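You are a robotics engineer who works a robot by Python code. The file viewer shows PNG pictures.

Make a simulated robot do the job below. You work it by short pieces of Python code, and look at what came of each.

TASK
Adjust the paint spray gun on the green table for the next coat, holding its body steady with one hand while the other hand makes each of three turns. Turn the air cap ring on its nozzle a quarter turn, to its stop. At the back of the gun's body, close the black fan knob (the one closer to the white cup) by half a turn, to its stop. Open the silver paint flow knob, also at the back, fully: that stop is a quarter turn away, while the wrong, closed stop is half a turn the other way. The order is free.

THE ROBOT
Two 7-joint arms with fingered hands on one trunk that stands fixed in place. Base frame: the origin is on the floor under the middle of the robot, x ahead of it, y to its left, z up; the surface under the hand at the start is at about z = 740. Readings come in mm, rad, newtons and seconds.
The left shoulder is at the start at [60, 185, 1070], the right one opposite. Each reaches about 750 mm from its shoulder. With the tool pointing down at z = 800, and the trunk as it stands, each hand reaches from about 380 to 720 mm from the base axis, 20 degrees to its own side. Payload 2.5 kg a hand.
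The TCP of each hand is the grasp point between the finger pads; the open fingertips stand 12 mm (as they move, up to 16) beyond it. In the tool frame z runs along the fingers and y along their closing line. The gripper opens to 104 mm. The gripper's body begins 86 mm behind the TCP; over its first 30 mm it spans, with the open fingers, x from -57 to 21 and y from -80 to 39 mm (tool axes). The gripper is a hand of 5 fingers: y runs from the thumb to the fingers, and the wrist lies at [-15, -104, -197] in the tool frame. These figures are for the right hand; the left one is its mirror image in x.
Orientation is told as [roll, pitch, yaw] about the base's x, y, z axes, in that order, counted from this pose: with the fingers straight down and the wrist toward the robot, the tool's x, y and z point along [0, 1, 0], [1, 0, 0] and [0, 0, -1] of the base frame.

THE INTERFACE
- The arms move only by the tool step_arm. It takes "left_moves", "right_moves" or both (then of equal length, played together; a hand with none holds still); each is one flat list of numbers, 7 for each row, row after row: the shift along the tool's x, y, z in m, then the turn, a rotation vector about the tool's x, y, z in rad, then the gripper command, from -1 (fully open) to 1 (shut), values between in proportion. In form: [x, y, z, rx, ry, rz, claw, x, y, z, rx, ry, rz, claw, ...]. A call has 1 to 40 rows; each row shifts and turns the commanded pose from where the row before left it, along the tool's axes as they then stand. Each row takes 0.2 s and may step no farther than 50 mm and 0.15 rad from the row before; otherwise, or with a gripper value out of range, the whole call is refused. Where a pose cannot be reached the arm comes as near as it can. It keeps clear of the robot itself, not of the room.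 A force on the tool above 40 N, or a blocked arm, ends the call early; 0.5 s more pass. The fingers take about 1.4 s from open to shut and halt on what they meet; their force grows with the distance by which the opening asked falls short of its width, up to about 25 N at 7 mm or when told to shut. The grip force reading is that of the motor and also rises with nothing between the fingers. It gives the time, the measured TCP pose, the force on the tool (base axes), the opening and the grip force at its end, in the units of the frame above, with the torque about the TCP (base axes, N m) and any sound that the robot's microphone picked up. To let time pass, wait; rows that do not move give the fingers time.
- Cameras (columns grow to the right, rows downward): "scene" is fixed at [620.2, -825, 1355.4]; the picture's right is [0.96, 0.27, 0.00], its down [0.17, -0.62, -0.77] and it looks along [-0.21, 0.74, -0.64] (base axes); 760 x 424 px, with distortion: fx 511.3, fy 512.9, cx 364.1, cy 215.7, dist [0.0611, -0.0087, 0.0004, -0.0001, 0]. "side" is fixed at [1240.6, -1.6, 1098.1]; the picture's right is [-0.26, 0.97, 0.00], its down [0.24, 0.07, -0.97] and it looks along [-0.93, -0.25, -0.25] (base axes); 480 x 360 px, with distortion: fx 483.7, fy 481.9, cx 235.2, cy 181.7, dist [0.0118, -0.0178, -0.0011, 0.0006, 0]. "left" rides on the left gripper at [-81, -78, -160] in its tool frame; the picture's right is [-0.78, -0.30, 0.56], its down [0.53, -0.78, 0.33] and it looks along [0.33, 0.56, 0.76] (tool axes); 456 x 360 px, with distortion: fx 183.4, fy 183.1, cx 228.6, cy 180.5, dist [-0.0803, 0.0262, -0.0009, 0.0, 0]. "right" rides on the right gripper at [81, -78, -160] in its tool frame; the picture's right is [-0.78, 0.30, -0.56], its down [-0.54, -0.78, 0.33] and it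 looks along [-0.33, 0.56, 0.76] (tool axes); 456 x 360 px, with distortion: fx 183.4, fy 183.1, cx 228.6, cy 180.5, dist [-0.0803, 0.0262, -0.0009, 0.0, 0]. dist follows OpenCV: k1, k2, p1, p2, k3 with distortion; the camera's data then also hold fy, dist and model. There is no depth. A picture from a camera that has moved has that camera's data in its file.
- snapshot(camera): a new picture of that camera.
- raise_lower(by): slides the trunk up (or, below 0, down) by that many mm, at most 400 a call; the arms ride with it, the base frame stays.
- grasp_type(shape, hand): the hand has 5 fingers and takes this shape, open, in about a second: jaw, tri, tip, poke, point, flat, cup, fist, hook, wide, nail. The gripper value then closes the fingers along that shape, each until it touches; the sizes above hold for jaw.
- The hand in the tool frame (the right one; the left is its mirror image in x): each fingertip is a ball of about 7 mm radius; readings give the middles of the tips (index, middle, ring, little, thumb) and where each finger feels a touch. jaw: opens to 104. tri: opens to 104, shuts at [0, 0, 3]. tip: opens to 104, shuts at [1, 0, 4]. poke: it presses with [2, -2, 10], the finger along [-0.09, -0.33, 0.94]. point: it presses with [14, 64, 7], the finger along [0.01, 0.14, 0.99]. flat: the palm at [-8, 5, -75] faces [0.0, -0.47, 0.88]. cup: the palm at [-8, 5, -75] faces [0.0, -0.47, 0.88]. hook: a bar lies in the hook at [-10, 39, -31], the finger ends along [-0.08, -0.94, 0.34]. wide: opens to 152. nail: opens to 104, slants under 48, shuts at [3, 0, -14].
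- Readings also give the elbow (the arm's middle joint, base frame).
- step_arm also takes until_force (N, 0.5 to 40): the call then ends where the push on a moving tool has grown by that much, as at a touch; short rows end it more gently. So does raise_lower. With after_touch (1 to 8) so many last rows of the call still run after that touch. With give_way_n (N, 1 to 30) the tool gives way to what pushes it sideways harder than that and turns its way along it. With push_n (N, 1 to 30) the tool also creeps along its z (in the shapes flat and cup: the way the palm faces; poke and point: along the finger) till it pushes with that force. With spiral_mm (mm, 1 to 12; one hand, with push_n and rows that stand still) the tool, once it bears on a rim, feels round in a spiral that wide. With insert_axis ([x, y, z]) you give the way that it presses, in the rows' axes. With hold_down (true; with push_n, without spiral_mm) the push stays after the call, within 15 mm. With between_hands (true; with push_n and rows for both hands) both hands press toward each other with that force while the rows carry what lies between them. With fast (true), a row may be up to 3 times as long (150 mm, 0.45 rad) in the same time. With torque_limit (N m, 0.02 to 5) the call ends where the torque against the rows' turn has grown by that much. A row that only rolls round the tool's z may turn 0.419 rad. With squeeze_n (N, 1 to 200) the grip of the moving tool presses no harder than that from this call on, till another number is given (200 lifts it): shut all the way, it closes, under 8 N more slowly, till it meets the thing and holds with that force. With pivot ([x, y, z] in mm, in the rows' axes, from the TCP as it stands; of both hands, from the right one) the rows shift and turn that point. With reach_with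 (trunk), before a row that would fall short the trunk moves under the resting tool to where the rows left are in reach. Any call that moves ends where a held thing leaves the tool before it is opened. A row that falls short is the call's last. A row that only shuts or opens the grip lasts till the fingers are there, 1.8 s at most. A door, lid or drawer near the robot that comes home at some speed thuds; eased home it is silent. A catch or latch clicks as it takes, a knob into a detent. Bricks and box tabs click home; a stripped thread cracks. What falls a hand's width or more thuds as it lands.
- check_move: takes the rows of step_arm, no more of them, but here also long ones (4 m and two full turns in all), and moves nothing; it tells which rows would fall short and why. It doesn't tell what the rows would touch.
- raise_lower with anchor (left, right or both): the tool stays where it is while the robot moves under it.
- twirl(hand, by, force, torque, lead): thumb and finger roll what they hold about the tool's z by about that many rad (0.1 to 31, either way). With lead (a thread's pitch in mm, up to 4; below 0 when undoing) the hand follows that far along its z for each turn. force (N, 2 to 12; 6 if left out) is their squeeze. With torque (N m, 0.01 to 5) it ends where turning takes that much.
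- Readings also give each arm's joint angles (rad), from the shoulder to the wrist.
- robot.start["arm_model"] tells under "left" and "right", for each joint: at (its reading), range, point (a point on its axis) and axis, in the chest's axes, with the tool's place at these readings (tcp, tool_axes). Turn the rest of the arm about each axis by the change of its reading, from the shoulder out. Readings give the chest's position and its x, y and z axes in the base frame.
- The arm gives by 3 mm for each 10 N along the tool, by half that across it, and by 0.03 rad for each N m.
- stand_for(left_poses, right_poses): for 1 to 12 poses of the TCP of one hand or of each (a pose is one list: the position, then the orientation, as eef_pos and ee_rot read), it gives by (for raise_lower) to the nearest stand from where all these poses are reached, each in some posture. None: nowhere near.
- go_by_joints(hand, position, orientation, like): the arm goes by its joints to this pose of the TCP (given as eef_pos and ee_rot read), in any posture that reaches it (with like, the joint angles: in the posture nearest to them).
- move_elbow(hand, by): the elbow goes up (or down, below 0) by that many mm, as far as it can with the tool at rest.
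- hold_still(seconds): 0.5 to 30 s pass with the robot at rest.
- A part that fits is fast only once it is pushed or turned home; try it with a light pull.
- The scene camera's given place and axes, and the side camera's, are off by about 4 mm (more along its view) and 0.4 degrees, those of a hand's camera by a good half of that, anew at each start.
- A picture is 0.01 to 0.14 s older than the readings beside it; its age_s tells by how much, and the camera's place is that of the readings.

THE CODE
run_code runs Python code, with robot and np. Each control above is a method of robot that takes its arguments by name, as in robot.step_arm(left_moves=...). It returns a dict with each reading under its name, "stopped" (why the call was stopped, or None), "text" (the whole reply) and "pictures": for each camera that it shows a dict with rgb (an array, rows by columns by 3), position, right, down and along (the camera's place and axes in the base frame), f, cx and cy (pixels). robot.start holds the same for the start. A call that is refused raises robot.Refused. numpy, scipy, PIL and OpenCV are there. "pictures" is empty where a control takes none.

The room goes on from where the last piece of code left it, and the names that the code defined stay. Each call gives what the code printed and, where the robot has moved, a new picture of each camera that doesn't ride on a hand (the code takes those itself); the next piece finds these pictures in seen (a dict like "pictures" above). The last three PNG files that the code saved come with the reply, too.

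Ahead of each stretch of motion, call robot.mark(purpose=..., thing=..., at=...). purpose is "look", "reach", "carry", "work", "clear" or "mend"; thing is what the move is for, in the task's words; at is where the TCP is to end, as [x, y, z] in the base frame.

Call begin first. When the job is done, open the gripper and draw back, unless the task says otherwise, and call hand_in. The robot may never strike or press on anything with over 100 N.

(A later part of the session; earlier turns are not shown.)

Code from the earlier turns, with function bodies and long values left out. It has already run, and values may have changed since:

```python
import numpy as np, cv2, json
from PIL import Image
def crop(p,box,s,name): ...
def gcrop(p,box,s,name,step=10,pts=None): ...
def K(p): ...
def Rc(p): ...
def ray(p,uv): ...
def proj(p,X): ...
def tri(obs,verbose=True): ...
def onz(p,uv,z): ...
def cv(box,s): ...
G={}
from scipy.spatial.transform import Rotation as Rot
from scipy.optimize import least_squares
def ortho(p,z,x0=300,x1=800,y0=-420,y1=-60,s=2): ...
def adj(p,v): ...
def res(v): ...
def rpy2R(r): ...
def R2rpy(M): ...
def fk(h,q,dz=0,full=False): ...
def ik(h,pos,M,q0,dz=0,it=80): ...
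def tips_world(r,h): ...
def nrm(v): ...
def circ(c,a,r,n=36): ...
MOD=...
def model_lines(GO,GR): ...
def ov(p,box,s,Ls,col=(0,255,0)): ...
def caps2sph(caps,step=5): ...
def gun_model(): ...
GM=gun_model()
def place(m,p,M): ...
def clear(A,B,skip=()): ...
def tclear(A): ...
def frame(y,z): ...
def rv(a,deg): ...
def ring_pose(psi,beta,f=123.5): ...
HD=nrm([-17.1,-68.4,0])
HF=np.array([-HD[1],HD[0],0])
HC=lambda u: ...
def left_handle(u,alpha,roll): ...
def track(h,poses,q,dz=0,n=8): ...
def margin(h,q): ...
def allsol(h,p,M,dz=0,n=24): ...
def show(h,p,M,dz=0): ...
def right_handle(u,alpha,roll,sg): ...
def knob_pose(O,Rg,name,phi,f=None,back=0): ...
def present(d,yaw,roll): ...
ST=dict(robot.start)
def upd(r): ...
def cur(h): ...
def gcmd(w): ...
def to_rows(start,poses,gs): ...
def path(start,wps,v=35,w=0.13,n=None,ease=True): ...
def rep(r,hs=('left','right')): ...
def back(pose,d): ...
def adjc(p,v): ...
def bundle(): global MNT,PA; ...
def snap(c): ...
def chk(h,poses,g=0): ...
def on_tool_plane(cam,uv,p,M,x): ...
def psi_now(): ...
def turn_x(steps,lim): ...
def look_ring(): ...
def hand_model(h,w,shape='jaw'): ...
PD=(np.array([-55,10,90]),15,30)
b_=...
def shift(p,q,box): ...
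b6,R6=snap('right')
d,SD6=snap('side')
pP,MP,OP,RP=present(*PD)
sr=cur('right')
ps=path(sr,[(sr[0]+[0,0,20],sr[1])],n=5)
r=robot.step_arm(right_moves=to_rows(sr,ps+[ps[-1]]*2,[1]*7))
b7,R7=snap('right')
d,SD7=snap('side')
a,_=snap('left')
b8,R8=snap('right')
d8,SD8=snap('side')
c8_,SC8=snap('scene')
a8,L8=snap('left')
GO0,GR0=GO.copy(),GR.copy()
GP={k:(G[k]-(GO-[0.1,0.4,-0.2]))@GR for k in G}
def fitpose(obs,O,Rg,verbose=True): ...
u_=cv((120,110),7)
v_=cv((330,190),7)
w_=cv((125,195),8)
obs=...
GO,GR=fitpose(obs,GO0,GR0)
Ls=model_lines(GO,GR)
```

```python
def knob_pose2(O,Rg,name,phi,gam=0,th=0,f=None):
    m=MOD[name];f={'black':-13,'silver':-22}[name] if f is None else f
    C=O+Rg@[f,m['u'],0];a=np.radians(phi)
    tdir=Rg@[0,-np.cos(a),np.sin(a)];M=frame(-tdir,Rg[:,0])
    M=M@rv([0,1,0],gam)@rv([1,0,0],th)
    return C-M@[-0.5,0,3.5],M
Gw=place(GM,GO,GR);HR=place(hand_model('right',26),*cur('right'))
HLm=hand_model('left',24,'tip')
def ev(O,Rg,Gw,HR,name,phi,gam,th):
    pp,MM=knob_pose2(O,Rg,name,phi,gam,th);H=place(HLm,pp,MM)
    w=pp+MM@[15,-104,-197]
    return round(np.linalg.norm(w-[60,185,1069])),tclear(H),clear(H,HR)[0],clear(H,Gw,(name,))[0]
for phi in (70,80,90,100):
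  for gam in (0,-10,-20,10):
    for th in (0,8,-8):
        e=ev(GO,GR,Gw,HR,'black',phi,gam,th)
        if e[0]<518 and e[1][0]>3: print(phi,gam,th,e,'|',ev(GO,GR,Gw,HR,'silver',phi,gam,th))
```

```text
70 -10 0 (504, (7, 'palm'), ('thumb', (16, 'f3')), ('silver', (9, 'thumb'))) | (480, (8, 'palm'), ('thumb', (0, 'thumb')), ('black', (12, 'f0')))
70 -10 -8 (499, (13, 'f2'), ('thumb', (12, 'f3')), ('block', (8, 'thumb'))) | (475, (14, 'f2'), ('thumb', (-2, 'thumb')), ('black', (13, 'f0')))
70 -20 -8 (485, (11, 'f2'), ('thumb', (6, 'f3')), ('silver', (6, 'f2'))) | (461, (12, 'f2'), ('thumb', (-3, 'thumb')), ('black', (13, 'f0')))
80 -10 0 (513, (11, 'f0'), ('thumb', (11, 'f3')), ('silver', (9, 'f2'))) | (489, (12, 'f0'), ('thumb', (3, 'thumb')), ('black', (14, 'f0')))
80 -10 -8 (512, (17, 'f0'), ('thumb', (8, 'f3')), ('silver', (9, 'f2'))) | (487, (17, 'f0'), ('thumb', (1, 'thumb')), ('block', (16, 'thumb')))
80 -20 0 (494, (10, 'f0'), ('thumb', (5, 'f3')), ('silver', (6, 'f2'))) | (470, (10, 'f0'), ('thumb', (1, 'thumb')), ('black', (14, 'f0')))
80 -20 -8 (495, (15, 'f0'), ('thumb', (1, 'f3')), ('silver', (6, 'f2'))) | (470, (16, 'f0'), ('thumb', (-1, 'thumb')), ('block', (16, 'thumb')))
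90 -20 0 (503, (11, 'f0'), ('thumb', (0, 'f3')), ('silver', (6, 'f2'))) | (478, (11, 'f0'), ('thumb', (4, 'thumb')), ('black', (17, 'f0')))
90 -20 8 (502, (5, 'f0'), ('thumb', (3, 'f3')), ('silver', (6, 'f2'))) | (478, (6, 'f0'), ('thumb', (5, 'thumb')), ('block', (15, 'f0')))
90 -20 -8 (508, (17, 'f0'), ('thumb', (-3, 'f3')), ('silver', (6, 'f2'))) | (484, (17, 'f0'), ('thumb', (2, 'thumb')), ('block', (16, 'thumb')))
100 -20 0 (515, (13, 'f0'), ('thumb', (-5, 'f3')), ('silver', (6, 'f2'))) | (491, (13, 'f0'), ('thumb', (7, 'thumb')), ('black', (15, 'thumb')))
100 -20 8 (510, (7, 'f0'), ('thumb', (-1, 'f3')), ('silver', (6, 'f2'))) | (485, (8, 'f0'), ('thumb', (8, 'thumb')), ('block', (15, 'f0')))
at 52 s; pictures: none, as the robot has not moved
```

```python
kb=knob_pose2(GO,GR,'black',80,-11,-3);ks=knob_pose2(GO,GR,'silver',104,-12,0,f=-23)
print(ev(GO,GR,Gw,HR,'black',80,-11,-3),ev(GO,GR,Gw,HR,'silver',104,-12,0))
for a in [(100,-8,0),(110,-12,0),(110,-15,4),(115,-18,4)]: print(a,ev(GO,GR,Gw,HR,'silver',*a))
sl=cur('left');pre=back(kb,35)
w=Rot.from_matrix(kb[1]@sl[1].T).as_rotvec();print('rot',np.degrees(np.linalg.norm(w)),w@kb[1])
def interpR(A,B,t): return Rot.from_rotvec(Rot.from_matrix(B@A.T).as_rotvec()*t).as_matrix()@A
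ps=path(sl,[(np.array([505,-50,858.]),interpR(sl[1],kb[1],0.62)),(back(kb,75)[0]+[0,0,6],interpR(sl[1],kb[1],0.95)),pre],w=0.145);print(len(ps))
gs=np.linspace(-1,gcmd(30),len(ps))
for q,g,o in zip(ps,gs,track('left',ps,np.array(ST['left_joint angles']),n=1)):
    H=place(hand_model('left',52*(1-g),'tip'),*q);print(q[0].round(),o[0],o[1],o[3],tclear(H),clear(H,HR)[0],clear(H,Gw)[0])
extra=[kb,back(kb,25),back(ks,20),ks]
print(robot.check_move(left_moves=to_rows(sl,ps+extra,list(gs)+[gs[-1]]*4))['text'])
```

```text
(510, (13, 'f0'), ('thumb', (9, 'f3')), ('silver', (8, 'f2'))) (515, (13, 'f0'), ('thumb', (11, 'thumb')), ('black', (14, 'thumb')))
(100, -8, 0) (520, (12, 'f0'), ('thumb', (10, 'thumb')), ('black', (15, 'thumb')))
(110, -12, 0) (525, (15, 'f0'), ('thumb', (13, 'thumb')), ('black', (13, 'thumb')))
(110, -15, 4) (512, (12, 'f0'), ('thumb', (13, 'thumb')), ('black', (13, 'thumb')))
(115, -18, 4) (512, (15, 'f0'), ('thumb', (11, 'f3')), ('black', (12, 'thumb')))
rot 159.896575236023 [ 0.135 -0.499 -2.742]
25
[441.   5. 883.] [ 0.25  0.64 -0.53  1.82  2.44 -0.5  -1.49] 0.0 355 (77, 'thumb') ('wrist', (65, 'f0')) ('regknob', (177, 'thumb'))
[443.   4. 882.] [ 0.25  0.65 -0.55  1.83  2.45 -0.44 -1.43] 0.0 352 (79, 'thumb') ('wrist', (65, 'f0')) ('regknob', (175, 'thumb'))
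[445.   3. 882.] [ 0.26  0.66 -0.58  1.85  2.47 -0.37 -1.36] 0.0 348 (82, 'thumb') ('wrist', (65, 'f0')) ('regknob', (171, 'thumb'))
[448.   1. 882.] [ 0.28  0.68 -0.62  1.87  2.48 -0.29 -1.28] 0.0 345 (85, 'thumb') ('wrist', (65, 'f0')) ('regknob', (167, 'thumb'))
[451.  -1. 881.] [ 0.31  0.71 -0.68  1.89  2.51 -0.2  -1.2 ] 0.0 341 (88, 'thumb') ('wrist', (66, 'f0')) ('regknob', (163, 'thumb'))
[454.  -4. 880.] [ 0.35  0.73 -0.75  1.9   2.54 -0.11 -1.11] 0.0 337 (91, 'thumb') ('wrist', (67, 'f0')) ('regknob', (159, 'thumb'))
[458.  -8. 878.] [ 0.41  0.76 -0.84  1.92  2.59 -0.01 -1.02] 0.0 334 (95, 'thumb') ('wrist', (69, 'f0')) ('regknob', (154, 'thumb'))
[463. -12. 877.] [ 0.49  0.78 -0.93  1.93  2.67  0.09 -0.94] 0.0 332 (97, 'f3') ('wrist', (71, 'f0')) ('regknob', (149, 'thumb'))
[468. -16. 875.] [ 0.57  0.79 -1.02  1.94  2.76  0.19 -0.88] 0.0 330 (93, 'f3') ('wrist', (74, 'f0')) ('regknob', (144, 'thumb'))
[474. -22. 872.] [ 0.69  0.8  -1.16  1.94  2.78  0.28 -0.7 ] 0.0 330 (88, 'f3') ('wrist', (77, 'f0')) ('regknob', (139, 'thumb'))
[480. -27. 870.] [ 0.85  0.8  -1.33  1.94  2.8   0.37 -0.5 ] 0.0 331 (85, 'f3') ('wrist', (80, 'f0')) ('regknob', (134, 'thumb'))
[486. -33. 867.] [ 1.04  0.78 -1.54  1.92  2.82  0.44 -0.26] 0.0 334 (81, 'f3') ('wrist', (83, 'f0')) ('regknob', (131, 'thumb'))
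[493. -39. 864.] [ 1.26  0.74 -1.78  1.9   2.83  0.5   0.02] 0.0 338 (75, 'f3') ('wrist', (85, 'thumb')) ('regknob', (128, 'thumb'))
[500. -45. 861.] [ 1.47  0.66 -2.01  1.87  2.84  0.52  0.32] 0.0 344 (69, 'f3') ('wrist', (75, 'thumb')) ('regknob', (126, 'thumb'))
[507. -51. 857.] [ 1.63  0.55 -2.2   1.83  2.84  0.52  0.64] 0.0 352 (64, 'f3') ('wrist', (65, 'thumb')) ('regknob', (125, 'thumb'))
[514. -57. 852.] [ 1.73  0.45 -2.32  1.78  2.83  0.47  0.92] 0.0 362 (58, 'f3') ('wrist', (57, 'thumb')) ('silver', (117, 'f0'))
[523. -64. 846.] [ 1.77  0.37 -2.38  1.71  2.82  0.4   1.14] 0.0 375 (52, 'f3') ('wrist', (52, 'thumb')) ('silver', (108, 'f0'))
[532. -70. 839.] [ 1.77  0.32 -2.4   1.63  2.81  0.3   1.31] 0.0 389 (46, 'f3') ('wrist', (49, 'thumb')) ('silver', (99, 'f0'))
[540. -78. 831.] [ 1.74  0.28 -2.38  1.54  2.8   0.2   1.44] 0.0 404 (40, 'f3') ('wrist', (50, 'thumb')) ('silver', (89, 'f0'))
[549. -86. 824.] [ 1.71  0.25 -2.35  1.45  2.8   0.09  1.55] 0.0 420 (35, 'f3') ('wrist', (52, 'thumb')) ('silver', (79, 'f0'))
[556. -96. 817.] [ 1.66  0.22 -2.32  1.35  2.84 -0.    1.59] 0.0 435 (31, 'f3') ('thumb', (53, 'thumb')) ('silver', (69, 'f0'))
[ 563. -105.  811.] [ 1.62  0.18 -2.29  1.25  2.84 -0.09  1.66] 0.0 449 (27, 'f2') ('thumb', (45, 'thumb')) ('silver', (60, 'f0'))
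[ 569. -116.  806.] [ 1.59  0.14 -2.26  1.15  2.83 -0.17  1.72] 0.0 463 (23, 'f0') ('thumb', (39, 'thumb')) ('silver', (49, 'thumb'))
[ 574. -134.  802.] [ 1.55  0.07 -2.24  1.04  2.83 -0.25  1.78] 0.0 476 (19, 'f0') ('thumb', (30, 'thumb')) ('silver', (33, 'thumb'))
[ 578. -150.  799.] [ 1.51  0.01 -2.22  0.92  2.83 -0.31  1.82] 0.0 488 (15, 'f0') ('thumb', (26, 'thumb')) ('silver', (19, 'thumb'))
every row is in reach
left fingertips at the last pose, as now bent (base frame): [[555.0, -175.0, 741.0], [540.0, -181.0, 745.0], [523.0, -182.0, 748.0], [506.0, -170.0, 759.0], [579.0, -180.0, 858.0]]
at 52 s; pictures: scene, side
```

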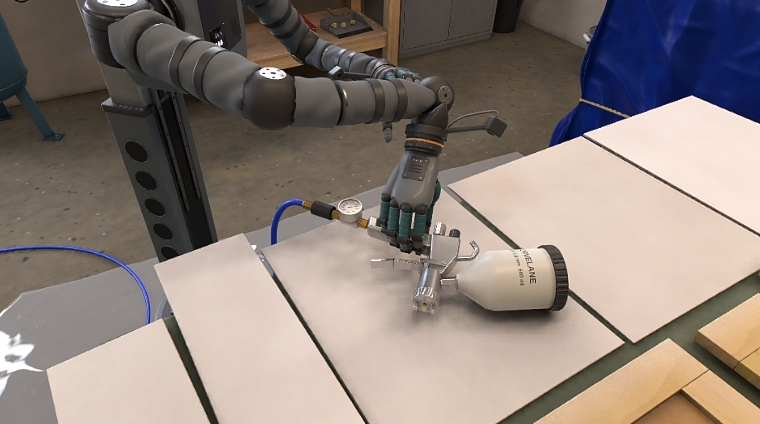

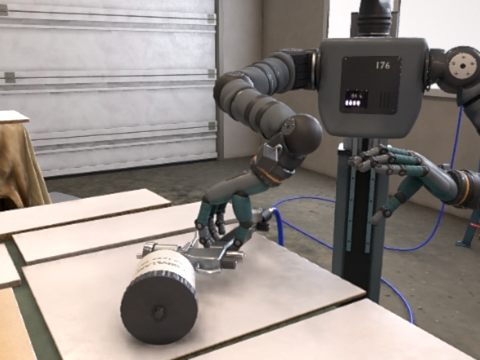

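```python
robot.mark(purpose='reach',thing='the black fan knob',at=kb[0].round(1).tolist())
r=robot.grasp_type(shape='tip',hand='left');upd(r)
sl=cur('left')
ps=path(sl,[(np.array([505,-50,858.]),interpR(sl[1],kb[1],0.62)),(back(kb,75)[0]+[0,0,7],interpR(sl[1],kb[1],0.95)),(pre[0]+[0,0,2],pre[1])],w=0.145)
gs=np.minimum(np.linspace(-1,gcmd(30)+0.25,len(ps)),gcmd(30));rw=to_rows(sl,ps,gs)
tx=robot.check_move(left_moves=rw)['text'];print(tx)
if tx.startswith('every row'):
    r=robot.step_arm(left_moves=rw);rep(r);print('target',pre[0],R2rpy(pre[1]))
    b9,R9=snap('right');a9,L9=snap('left');d9,SD9=snap('side');c9,SC9=snap('scene')
    print('in hand',shift(R8,R9,(135,160,215,215)),'lid',shift(SD8,SD9,(115,280,205,350)),'nozzle',shift(SD8,SD9,(130,235,180,262)))
    Ls=model_lines(GO,GR)
    Image.fromarray(np.hstack([ov(b9,(100,170,250,320),5,Ls),ov(a9,(170,140,320,290),5,Ls)])).save('a.png')
    gcrop(d9,(190,200,350,320),7,'b.png',pts=proj(d9,tips_world(ST,'left')))
```

```text
every row is in reach
left fingertips at the last pose, as now bent (base frame): [[588.0, -146.0, 746.0], [557.0, -110.0, 808.0], [540.0, -111.0, 809.0], [528.0, -106.0, 810.0], [571.0, -160.0, 861.0]]
t 58.1 stopped: None
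left [578.0, -150.0, 801.3] [-1.116, 1.376, 0.733] F [0.0, 0.5, 0.2] T [0.02, 0.01, 0.02] w 31.1 ff 0.1 q [1.539, 0.047, -2.185, 1.004, 2.693, -0.286, 1.962]
right [535.9, -215.0, 796.8] [0.08, -0.066, -1.696] F [-0.4, 0.7, -8.8] T [0.22, 0.05, 0.03] w 21.9 ff 25.5 q [1.452, 0.33, -1.66, 1.084, -2.128, 1.913, -0.705]
left_fingertips: [[0.4, 22.3, 4.3], [8.9, -3.6, -47.3], [24.7, -7.0, -56.1], [36.3, -8.6, -61.8], [0.6, -23.0, 3.2]]
right_fingertips: [[4.7, 20.4, 4.1], [-11.2, 20.2, 4.1], [-27.5, 19.9, 0.4], [-42.9, 18.3, -11.7], [0.1, -19.6, 3.9]]
right_touch: [[5.4, 16.5, 3.7], [-10.2, 14.8, 4.4], [-27.1, 14.0, -0.3], [-43.0, 15.6, -10.4], [-0.3, -15.0, 3.1]]
left joints allow a turn about the tool's z of: [1.92, -0.524]
chest position: [7.3, -1.3, 1064.0]
target [ 577.76  -149.937  798.747] [-1.124  1.372  0.72 ]
in hand (array([0.61, 0.54], dtype=float32), 0.933) lid (array([-0.75, -0.26], dtype=float32), 0.994) nozzle (array([-0.26,  0.27], dtype=float32), 0.917)
at 58 s; pictures: scene, side, a.png, b.png
```

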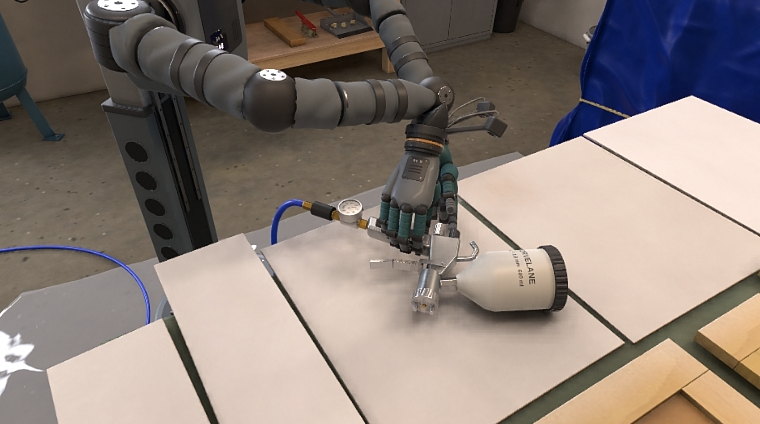

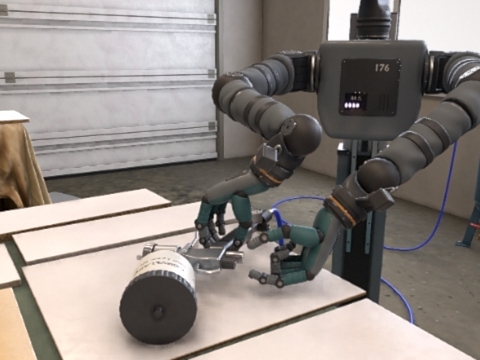

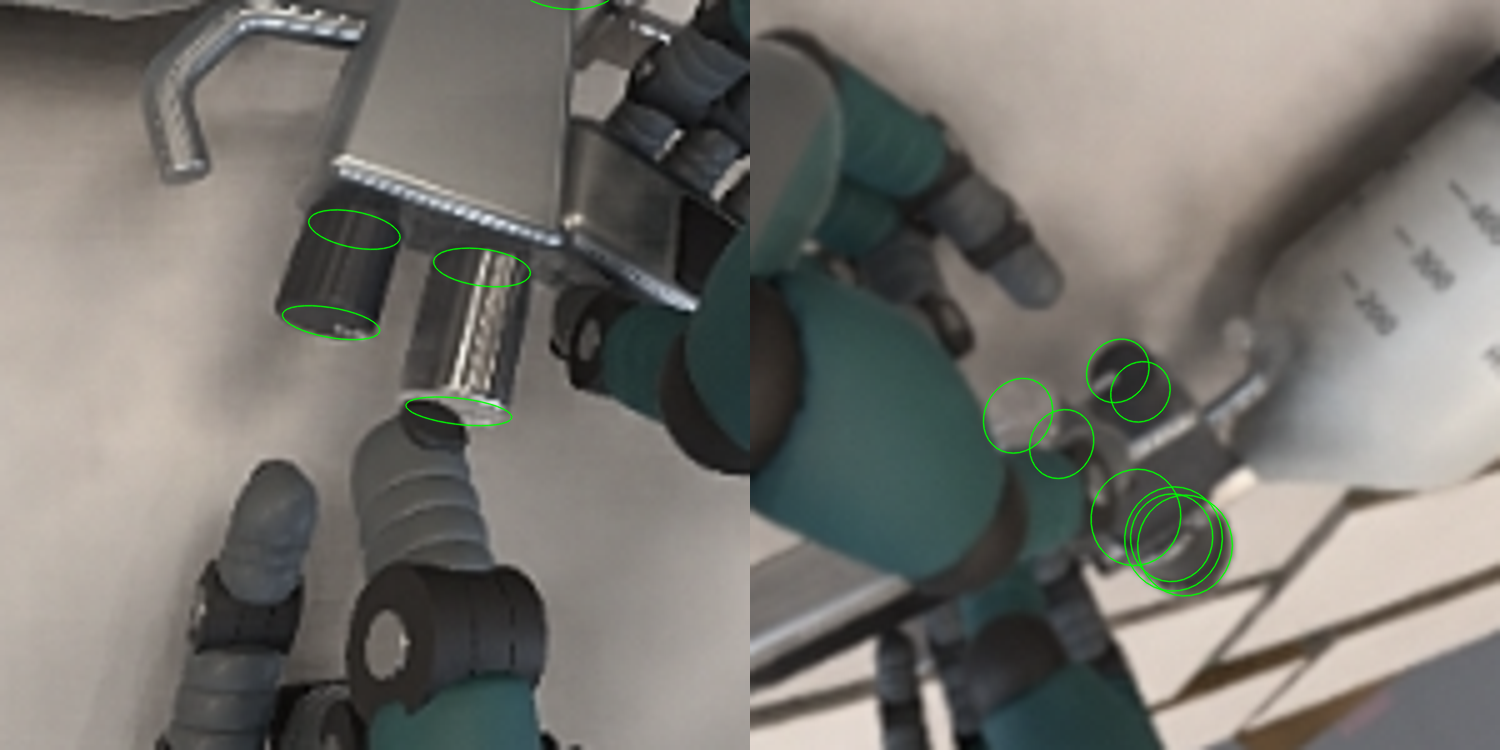

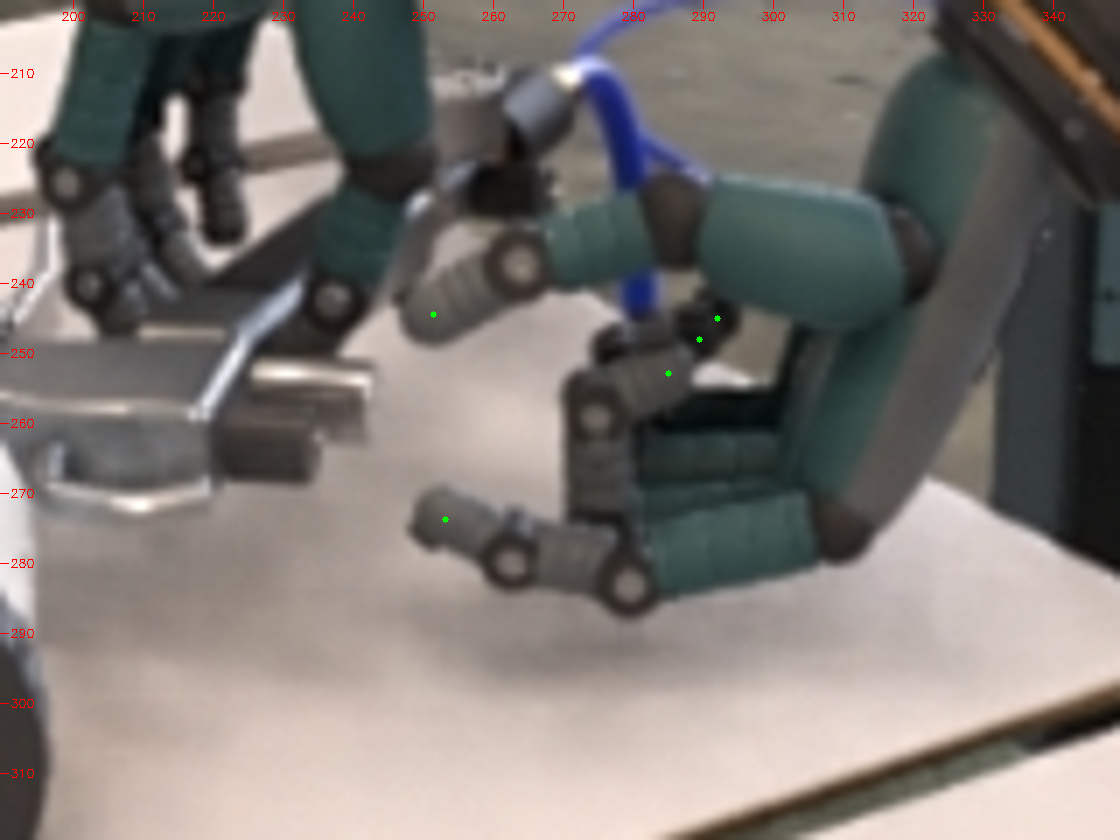

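```python
m_=cv((100,170),5);n_=cv((190,200),7);o_=lambda X,Y: cv((170,140),5)(X-750,Y)
def trk(p0,p1,uv,r=7,sr=6):
    A=cv2.cvtColor(p0['rgb'],cv2.COLOR_RGB2GRAY).astype(np.float32);B=cv2.cvtColor(p1['rgb'],cv2.COLOR_RGB2GRAY).astype(np.float32)
    T=cv2.getRectSubPix(A,(2*r+1,2*r+1),tuple(map(float,uv)));Sx=cv2.getRectSubPix(B,(2*(r+sr)+1,)*2,tuple(map(float,uv)))
    T=cv2.resize(T,None,fx=5,fy=5,interpolation=cv2.INTER_CUBIC);Sx=cv2.resize(Sx,None,fx=5,fy=5,interpolation=cv2.INTER_CUBIC)
    _,mx,_,loc=cv2.minMaxLoc(cv2.matchTemplate(Sx,T,cv2.TM_CCOEFF_NORMED));return np.array(uv)+np.array(loc)/5-sr,mx
OBS8=obs
def refit(cams,skip=()):
    mp={id(b8):cams[0],id(c8_):cams[1],id(d8):cams[2]};o=[]
    for c,k,uv in OBS8:
        if k in skip: continue
        q,s=trk(c,mp[id(c)],uv)
        if s>0.8: o.append((mp[id(c)],k,q))
    O,Rg=fitpose(o,GO,GR,False);print(len(o),'pts; O',O.round(1),'rot vs first hold',np.degrees(Rot.from_matrix(GR8.T@Rg).as_rotvec()).round(1),'black',(O+Rg@GP['black_end']).round(1),'ring z',(O+Rg@[123,-7,0])[2].round(1));return O,Rg
GO8,GR8=GO.copy(),GR.copy()
GO,GR=refit((b9,c9,d9))
print('left cam check',proj(a9,[GO+GR@GP['black_end'],GO+GR@GP['silver_end']]),o_(1120,370),o_(1017,415))
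kb=knob_pose2(GO,GR,'black',80,-11,-3,f=-12.5);print(kb[0])
sl=cur('left');ps=path(sl,[(kb[0]+[0,0,-0.3],kb[1])],n=6)
r=robot.step_arm(left_moves=to_rows(sl,ps,[gcmd(30)]*3+[gcmd(26)]*3),until_force=4);rep(r)
def look(tag=''):
    global b_,a_,d_s,c_s
    b_,_=snap('right');a_,_=snap('left');d_s,_=snap('side');c_s,_=snap('scene')
    Image.fromarray(np.hstack([ov(b_,(120,180,230,290),7,[]),ov(a_,(190,160,300,270),7,[])])).save('a.png')
    gcrop(d_s,(125,215,305,305),7,'b.png')
    return refit((b_,c_s,d_s),('black_end','silver_end'))
GO,GR=look()
print(((tips_world(ST,'left')-GO)@GR-[0,25.2,0])[[0,4]])
```

```text
17 pts; O [ 565.8 -202.1  794.3] rot vs first hold [ 0.4  0.4 -0.5] black [ 589.3 -179.9  795.8] ring z 785.1
left cam check [[243.706 213.095]
 [223.892 221.759]] (243.5, 213.5) (222.9, 222.5)
[ 588.581 -184.566  795.438]
t 61.1 stopped: None
left [588.9, -184.4, 797.5] [-1.13, 1.363, 0.703] F [-0.4, 0.5, -0.1] T [0.01, -0.02, -0.01] w 25.8 ff 0.1 q [1.41, -0.084, -2.032, 0.73, 2.484, -0.415, 2.019]
right [536.0, -214.9, 796.9] [0.076, -0.069, -1.694] F [-1.0, -0.4, -9.4] T [0.18, 0.0, -0.14] w 22.0 ff 25.3 q [1.447, 0.325, -1.663, 1.08, -2.131, 1.909, -0.703]
left_fingertips: [[-0.8, 19.7, 4.1], [8.9, -3.6, -47.3], [25.1, -6.5, -55.2], [36.3, -8.6, -61.8], [0.7, -20.7, 3.0]]
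right_fingertips: [[5.0, 21.2, 3.5], [-11.2, 20.2, 4.1], [-28.5, 18.9, 0.7], [-42.9, 18.3, -11.7], [0.1, -19.6, 3.9]]
right_touch: [[4.8, 17.2, 4.4], [-10.5, 15.1, 3.3], [-26.6, 13.5, 0.7], [-43.4, 13.0, -10.7], [0.2, -15.4, 3.2]]
left joints allow a turn about the tool's z of: [0.524, -0.175]
chest position: [4.9, -2.1, 1066.0]
12 pts; O [ 566.  -203.6  793.9] rot vs first hold [ 0.4 -0.2 -1.9] black [ 590.  -182.   795.2] ring z 786.0
[[-15.671   3.544 -16.946]
 [-13.921  -4.744  22.6  ]]
at 61 s; pictures: scene, side, a.png, b.png
```

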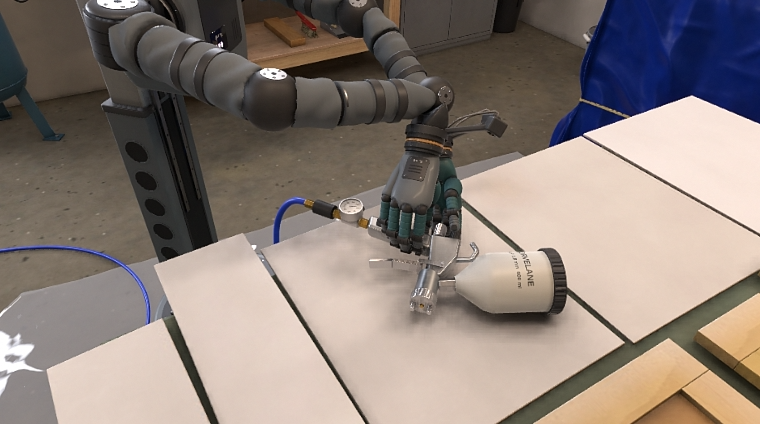

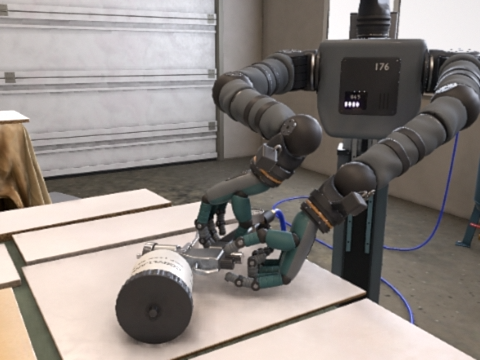

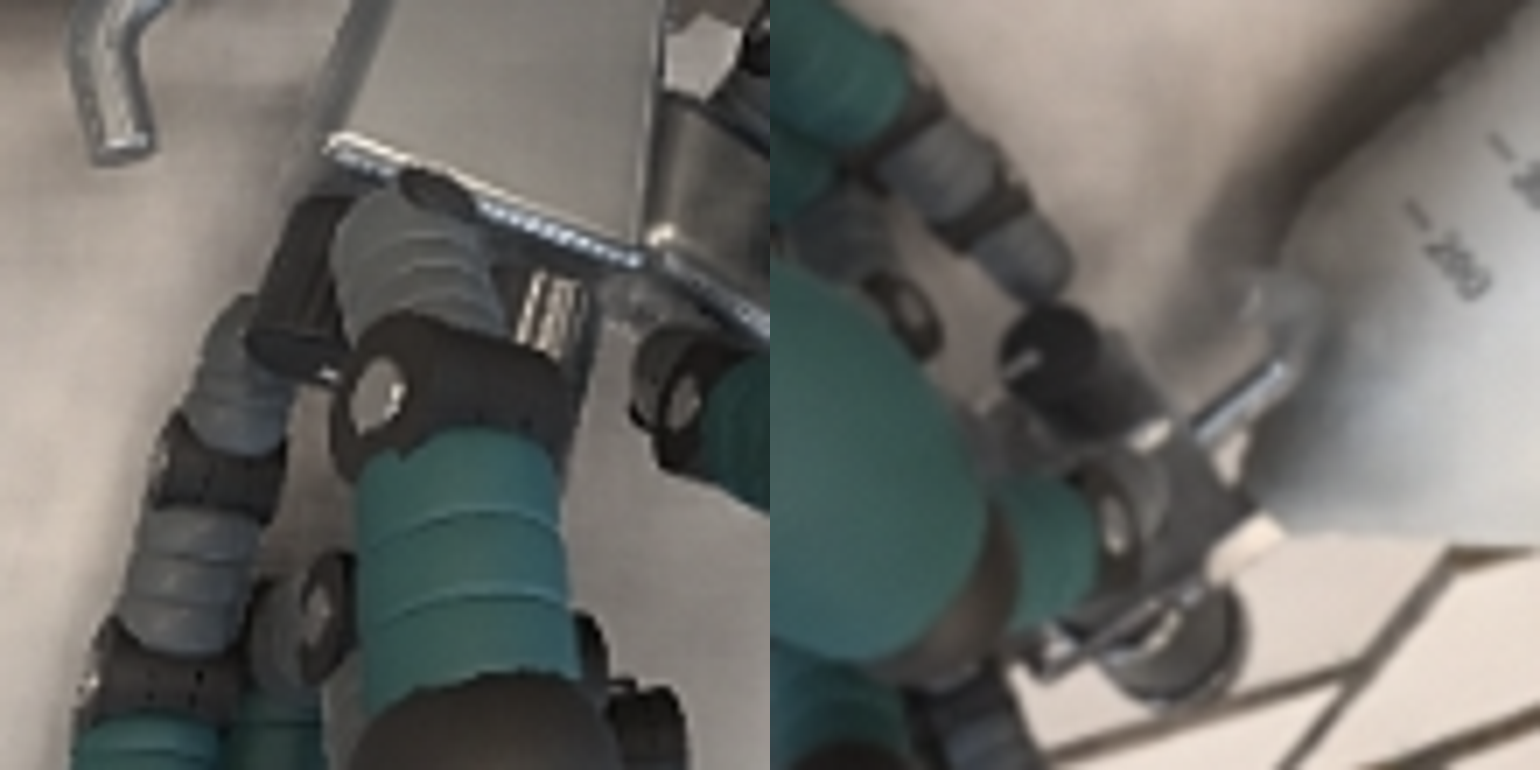

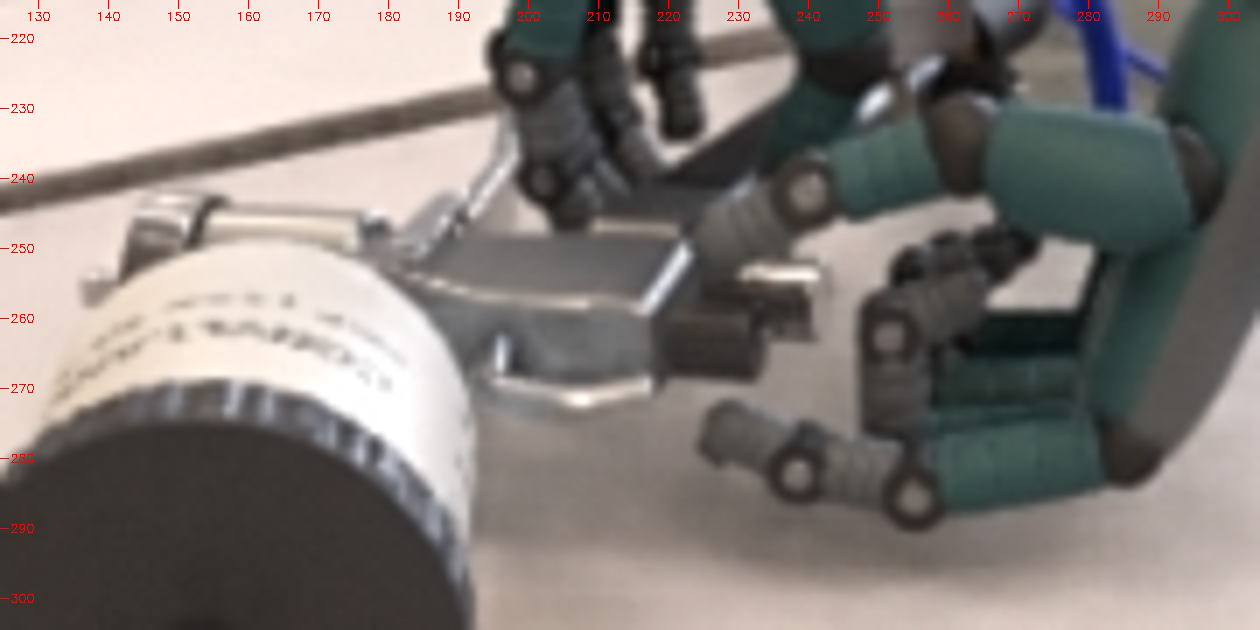

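```python
p,M=cur('left')
e1=cv((190,160),7)(1050-770,350);e2=cv((125,215),7)(760,346);e3=cv((120,180),7)(302,360)
X,e=tri([(a_,e1),(d_s,e2),(b_,e3)]);print(X,e,'tool',M.T@(X-p),'f in tool',M.T@GR[:,0])
for dz in (-4,-3,-2):
    o,d=ray(a_,e1);o=M.T@(o-p);d=M.T@d;q=o+d*(dz-o[2])/d[2];fa=M.T@GR[:,0];print(dz,q,'axis at tips',q+fa*(3.5-dz)/fa[2])
tw=tips_world(ST,'left')
print(proj(d_s,tw[[0,4]]),cv((125,215),7)(727,432),cv((125,215),7)(720,255))
print(proj(a_,tw[[0,4]]),cv((190,160),7)(1030-770,265))
print(proj(b_,tw[[0,4]]),cv((120,180),7)(250,345),cv((120,180),7)(408,245))
```

```text
[ 590.323 -180.936  795.492] [[0.2, -0.5], [-0.2, -0.2], [0.4, 0.3]] tool [-1.833  2.651 -2.769] f in tool [ 0.211 -0.062  0.975]
-4 [-2.032  1.673 -4.   ] axis at tips [-0.408  1.196  3.5  ]
-3 [-1.529  2.191 -3.   ] axis at tips [-0.122  1.777  3.5  ]
-2 [-1.026  2.708 -2.   ] axis at tips [0.164 2.359 3.5  ]
[[229.37  274.97 ]
 [227.791 248.545]] (228.35714285714286, 276.2142857142857) (227.35714285714286, 250.92857142857144)
[[227.759 197.853]
 [237.81  230.968]] (226.64285714285714, 197.35714285714286)
[[156.605 229.258]
 [179.461 215.85 ]] (155.21428571428572, 228.78571428571428) (177.78571428571428, 214.5)
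at 61 s; pictures: none, as the robot has not moved
```

```python
r=robot.step_arm(left_moves=[0,0.002,0.0015,0,0,0,gcmd(22)]);upd(r)
robot.mark(purpose='work',thing='the black fan knob: close it by half a turn',at=list(r['left_eef_pos']))
r=robot.twirl(hand='left',by=1.2,force=9,torque=0.07);rep(r)
GO,GR=look()
```

```text
t 70.5 stopped: None
left [589.3, -186.1, 794.9] [-1.13, 1.363, 0.702] F [0.9, 0.3, -0.6] T [0.03, -0.01, -0.02] w 24.1 ff 0.1 q [1.393, -0.098, -2.018, 0.695, 2.484, -0.429, 1.998]
right [536.4, -214.9, 796.5] [0.081, -0.069, -1.692] F [-0.6, -0.3, -8.4] T [0.23, 0.04, 0.08] w 21.7 ff 24.8 q [1.447, 0.325, -1.663, 1.077, -2.131, 1.906, -0.705]
left_mean force: [-0.31, -0.03, 1.06]
left_fingertips: [[-0.6, 15.9, 4.4], [7.6, -2.8, -51.1], [25.4, -5.8, -58.9], [35.0, -7.9, -65.5], [0.4, -19.9, 3.0]]
right_mean force: [0.42, -0.42, -9.8]
right_fingertips: [[7.0, 19.6, 3.5], [-11.2, 20.2, 4.1], [-27.6, 19.2, 1.0], [-41.9, 17.4, -11.5], [0.1, -19.6, 3.9]]
right_touch: [[6.9, 15.8, 4.8], [-9.8, 15.0, 4.1], [-28.4, 13.8, 0.1], [-43.2, 13.6, -8.0], [-0.2, -16.3, 3.5]]
chest position: [4.7, -1.9, 1066.0]
fingers rolled: 1.169
strokes: 3
12 pts; O [ 566.6 -202.1  792.1] rot vs first hold [ 0.4 -0.8 -0.5] black [ 590.1 -179.8  793.2] ring z 785.4
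at 71 s; pictures: scene, side, a.png, b.png
```

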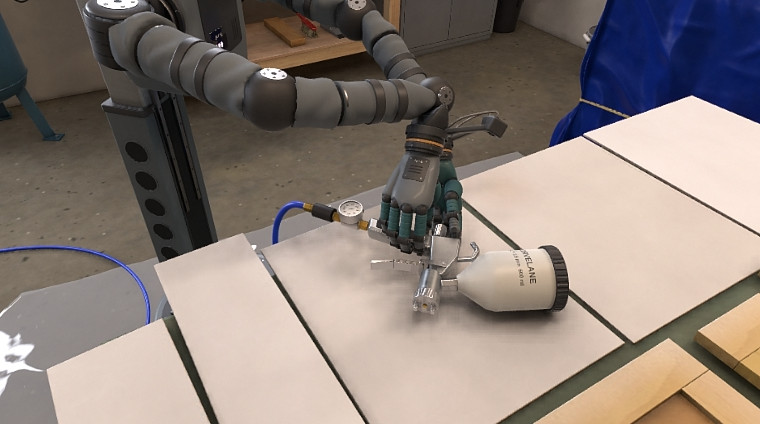

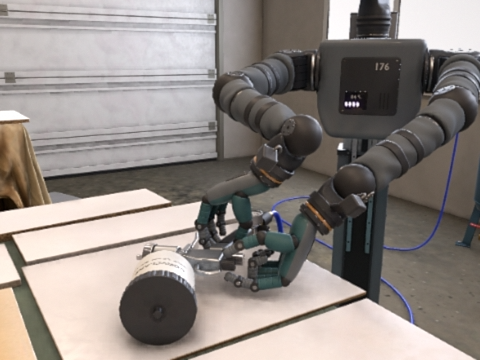

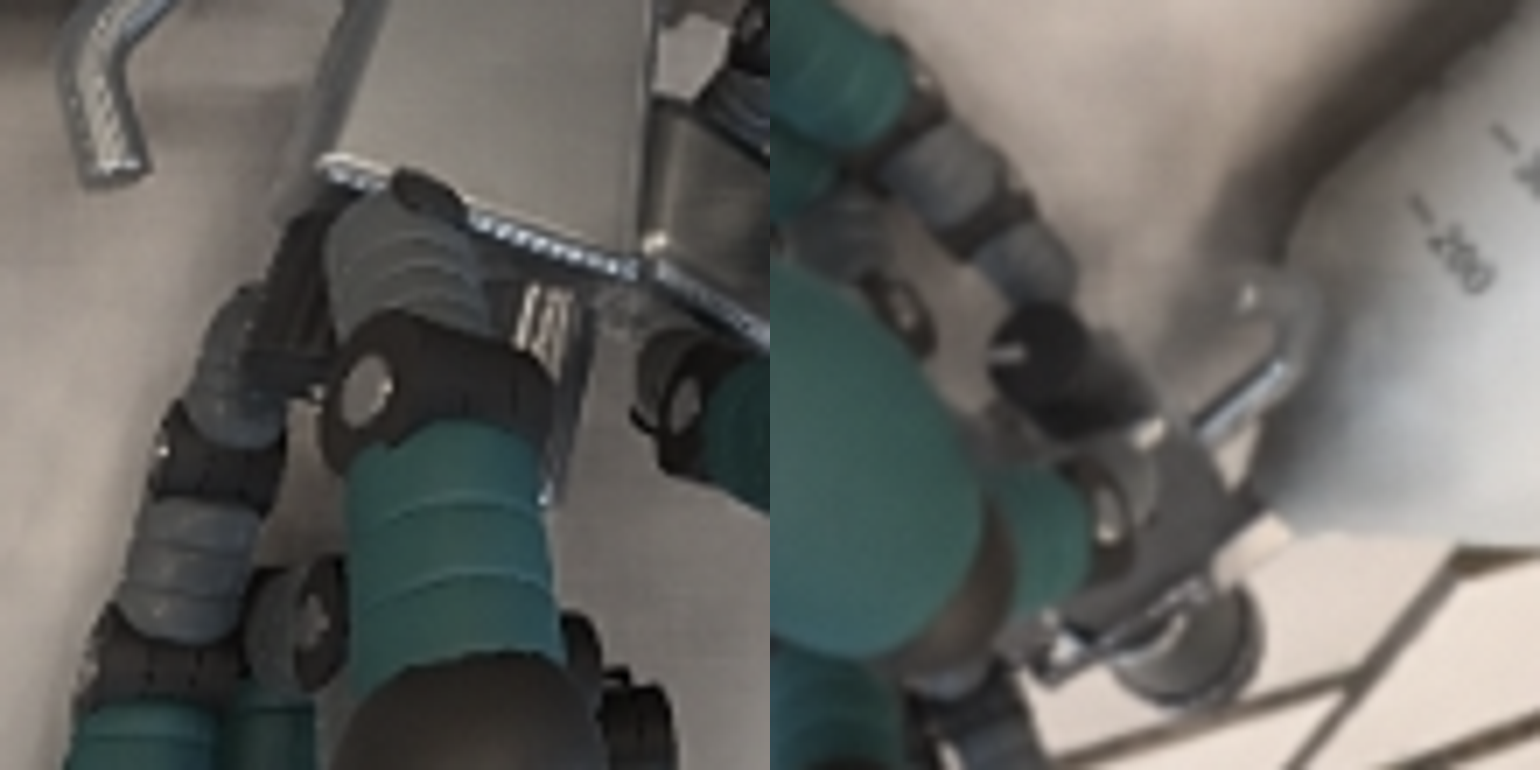

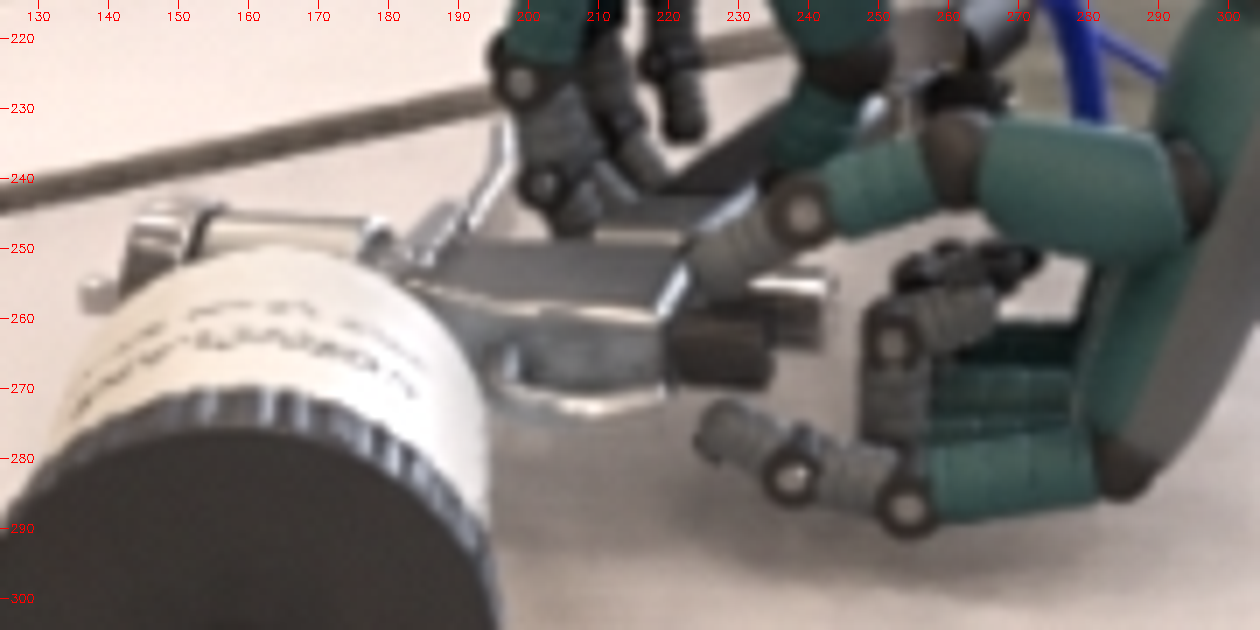

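```python
print('right tips',((tips_world(ST,'right')-GO)@GR-HC(-31))@np.c_[HF,HD,[0,0,1]])
print('left tips',((tips_world(ST,'left')-GO)@GR-[0,25.2,0])[[0,4]])
print(r['text'])
def mark_view(cam,name,O,Rg,s=14,half=14):
    m=MOD[name];t=np.linspace(-half,half,2*half*s);U,N=np.meshgrid(-t,-t)   # seen from behind, n up, -u to the right
    P=O+np.stack([np.full(U.size,m['f'][0]),m['u']+U.ravel(),N.ravel()],1)@Rg.T
    uv=proj(cam,P).reshape(U.shape+(2,)).astype(np.float32)
    im=cv2.remap(cam['rgb'],uv[...,0],uv[...,1],cv2.INTER_CUBIC)
    cv2.circle(im,(half*s,half*s),int(m['r']*s),(0,255,0),1);return im
Image.fromarray(np.hstack([mark_view(a9,'black',GO,GR),mark_view(a_,'black',GO,GR),mark_view(a9,'silver',GO,GR)])).save('c.png')
gcrop(d_s,(210,225,270,295),14,'b.png',step=5,pts=proj(d_s,tips_world(ST,'left')[[0,4]]))
gcrop(c_s,(380,205,480,275),12,'a.png')
```

```text
right tips [[ 19.976  -8.35    4.572]
 [ 21.724   9.659   2.429]
 [ 21.346  26.309   3.908]
 [ 18.95   41.81   14.769]
 [-18.428   0.369  -1.218]]
left tips [[-11.247   2.715 -13.697]
 [ -9.992  -4.445  21.399]]
t: 70.5
left_eef_pos: [589.3, -186.1, 794.9]
left_ee_rot: [-1.13, 1.363, 0.702]
left_wrist_force: [0.9, 0.3, -0.6]
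left_mean force: [-0.31, -0.03, 1.06]
left_torque: [0.03, -0.01, -0.02]
left_gripper_width: 24.1
left_finger_force: 0.1
left_shape: tip
left_fingertips: [[-0.6, 15.9, 4.4], [7.6, -2.8, -51.1], [25.4, -5.8, -58.9], [35.0, -7.9, -65.5], [0.4, -19.9, 3.0]]
left_joint angles: [1.393, -0.098, -2.018, 0.695, 2.484, -0.429, 1.998]
left_elbow: [322.3, 141.2, 1012.6]
right_eef_pos: [536.4, -214.9, 796.5]
right_ee_rot: [0.081, -0.069, -1.692]
right_wrist_force: [-0.6, -0.3, -8.4]
right_mean force: [0.42, -0.42, -9.8]
right_torque: [0.23, 0.04, 0.08]
right_gripper_width: 21.7
right_finger_force: 24.8
right_shape: jaw
right_fingertips: [[7.0, 19.6, 3.5], [-11.2, 20.2, 4.1], [-27.6, 19.2, 1.0], [-41.9, 17.4, -11.5], [0.1, -19.6, 3.9]]
right_touch: [[6.9, 15.8, 4.8], [-9.8, 15.0, 4.1], [-28.4, 13.8, 0.1], [-43.2, 13.6, -8.0], [-0.2, -16.3, 3.5]]
right_joint angles: [1.447, 0.325, -1.663, 1.077, -2.131, 1.906, -0.705]
right_elbow: [320.3, -252.3, 1033.3]
trunk travel left (down, up): [-619.0, 231.0]
chest position: [4.7, -1.9, 1066.0]
chest axes: [[1.0, 0.0, -0.006], [0.0, 1.0, 0.0015], [0.006, -0.0015, 1.0]]
fingers rolled: 1.169
strokes: 3
at 71 s; pictures: c.png, b.png, a.png
```

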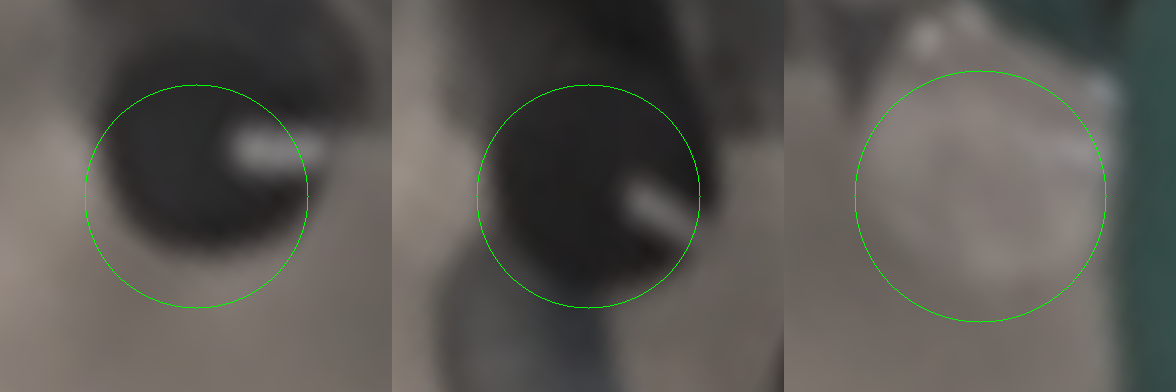

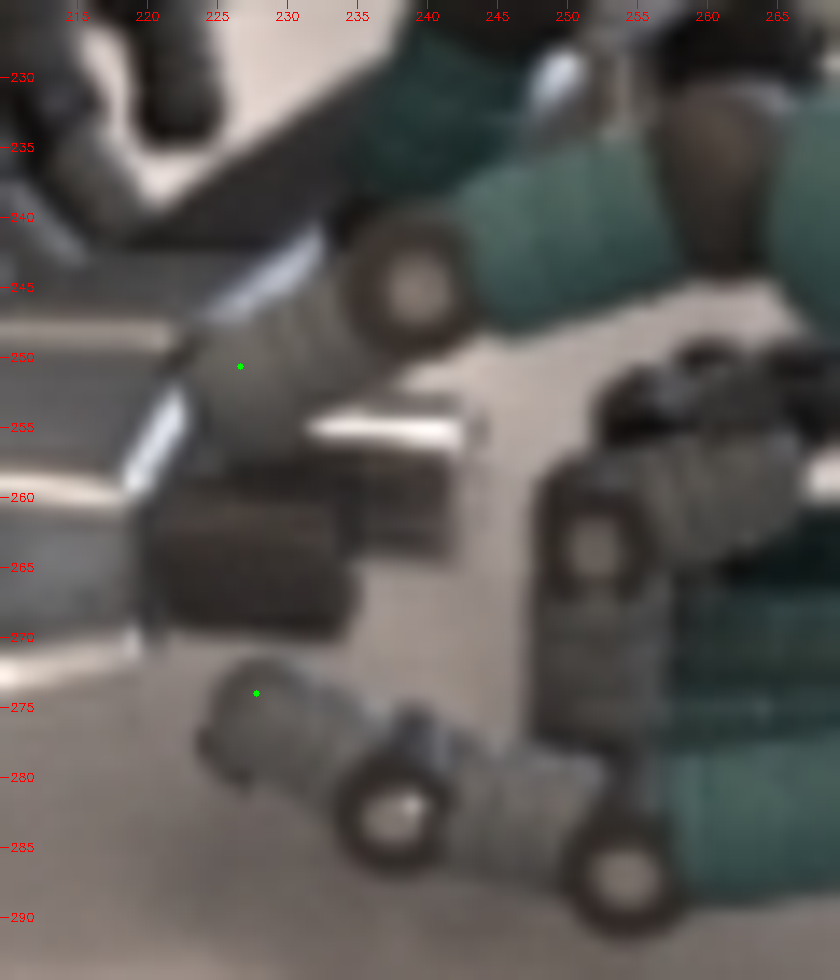

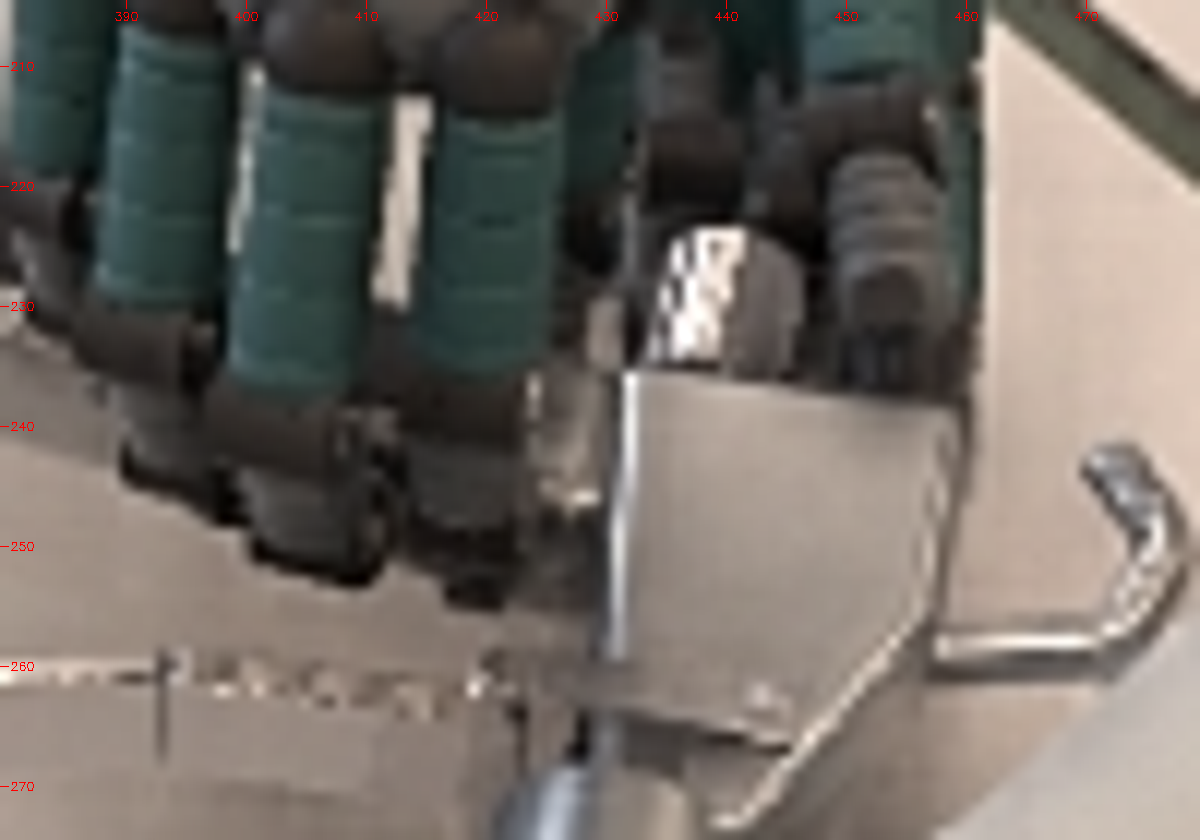

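```python
r=robot.twirl(hand='left',by=1.3,force=12,torque=0.08);rep(r)
GO,GR=look()
print('right tips',((tips_world(ST,'right')-GO)@GR-HC(-31))@np.c_[HF,HD,[0,0,1]])
Image.fromarray(np.hstack([mark_view(a_,'black',GO,GR),mark_view(b_,'black',GO,GR)])).save('c.png')
```

```text
t 82.1 stopped: None
left [589.4, -186.0, 794.7] [-1.128, 1.363, 0.703] F [0.3, 0.4, 0.4] T [0.01, 0.01, 0.05] w 23.9 ff 0.1 q [1.393, -0.098, -2.018, 0.695, 2.484, -0.429, 1.998]
right [536.3, -215.0, 796.8] [0.081, -0.069, -1.694] F [-1.3, -0.3, -9.4] T [0.15, 0.01, 0.04] w 21.8 ff 24.6 q [1.447, 0.326, -1.663, 1.08, -2.131, 1.906, -0.702]
left_mean force: [0.05, -0.09, -0.2]
left_fingertips: [[-0.9, 16.8, 4.0], [8.0, -3.3, -51.6], [25.4, -5.8, -58.9], [36.9, -7.1, -64.9], [0.4, -18.0, 1.9]]
right_mean force: [0.06, 0.09, -9.03]
right_fingertips: [[6.0, 20.0, 4.8], [-12.2, 19.4, 4.1], [-28.3, 18.0, 0.8], [-42.0, 17.8, -11.9], [1.2, -20.1, 2.8]]
right_touch: [[7.6, 15.8, 4.0], [-11.4, 14.6, 2.5], [-26.8, 14.5, 0.3], [-42.1, 13.2, -7.4], [0.1, -15.8, 4.3]]
chest position: [4.9, -1.9, 1066.0]
fingers rolled: 1.379
strokes: 4
12 pts; O [ 567.  -202.8  792.5] rot vs first hold [ 0.5 -0.4 -1.2] black [ 590.8 -180.8  793.8] ring z 785.2
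right tips [[ 20.377  -7.332   3.34 ]
 [ 21.001  10.854   2.355]
 [ 20.366  27.251   4.02 ]
 [ 19.601  42.096  15.337]
 [-19.221   0.037  -0.238]]
at 82 s; pictures: scene, side, a.png, b.png, c.png
```

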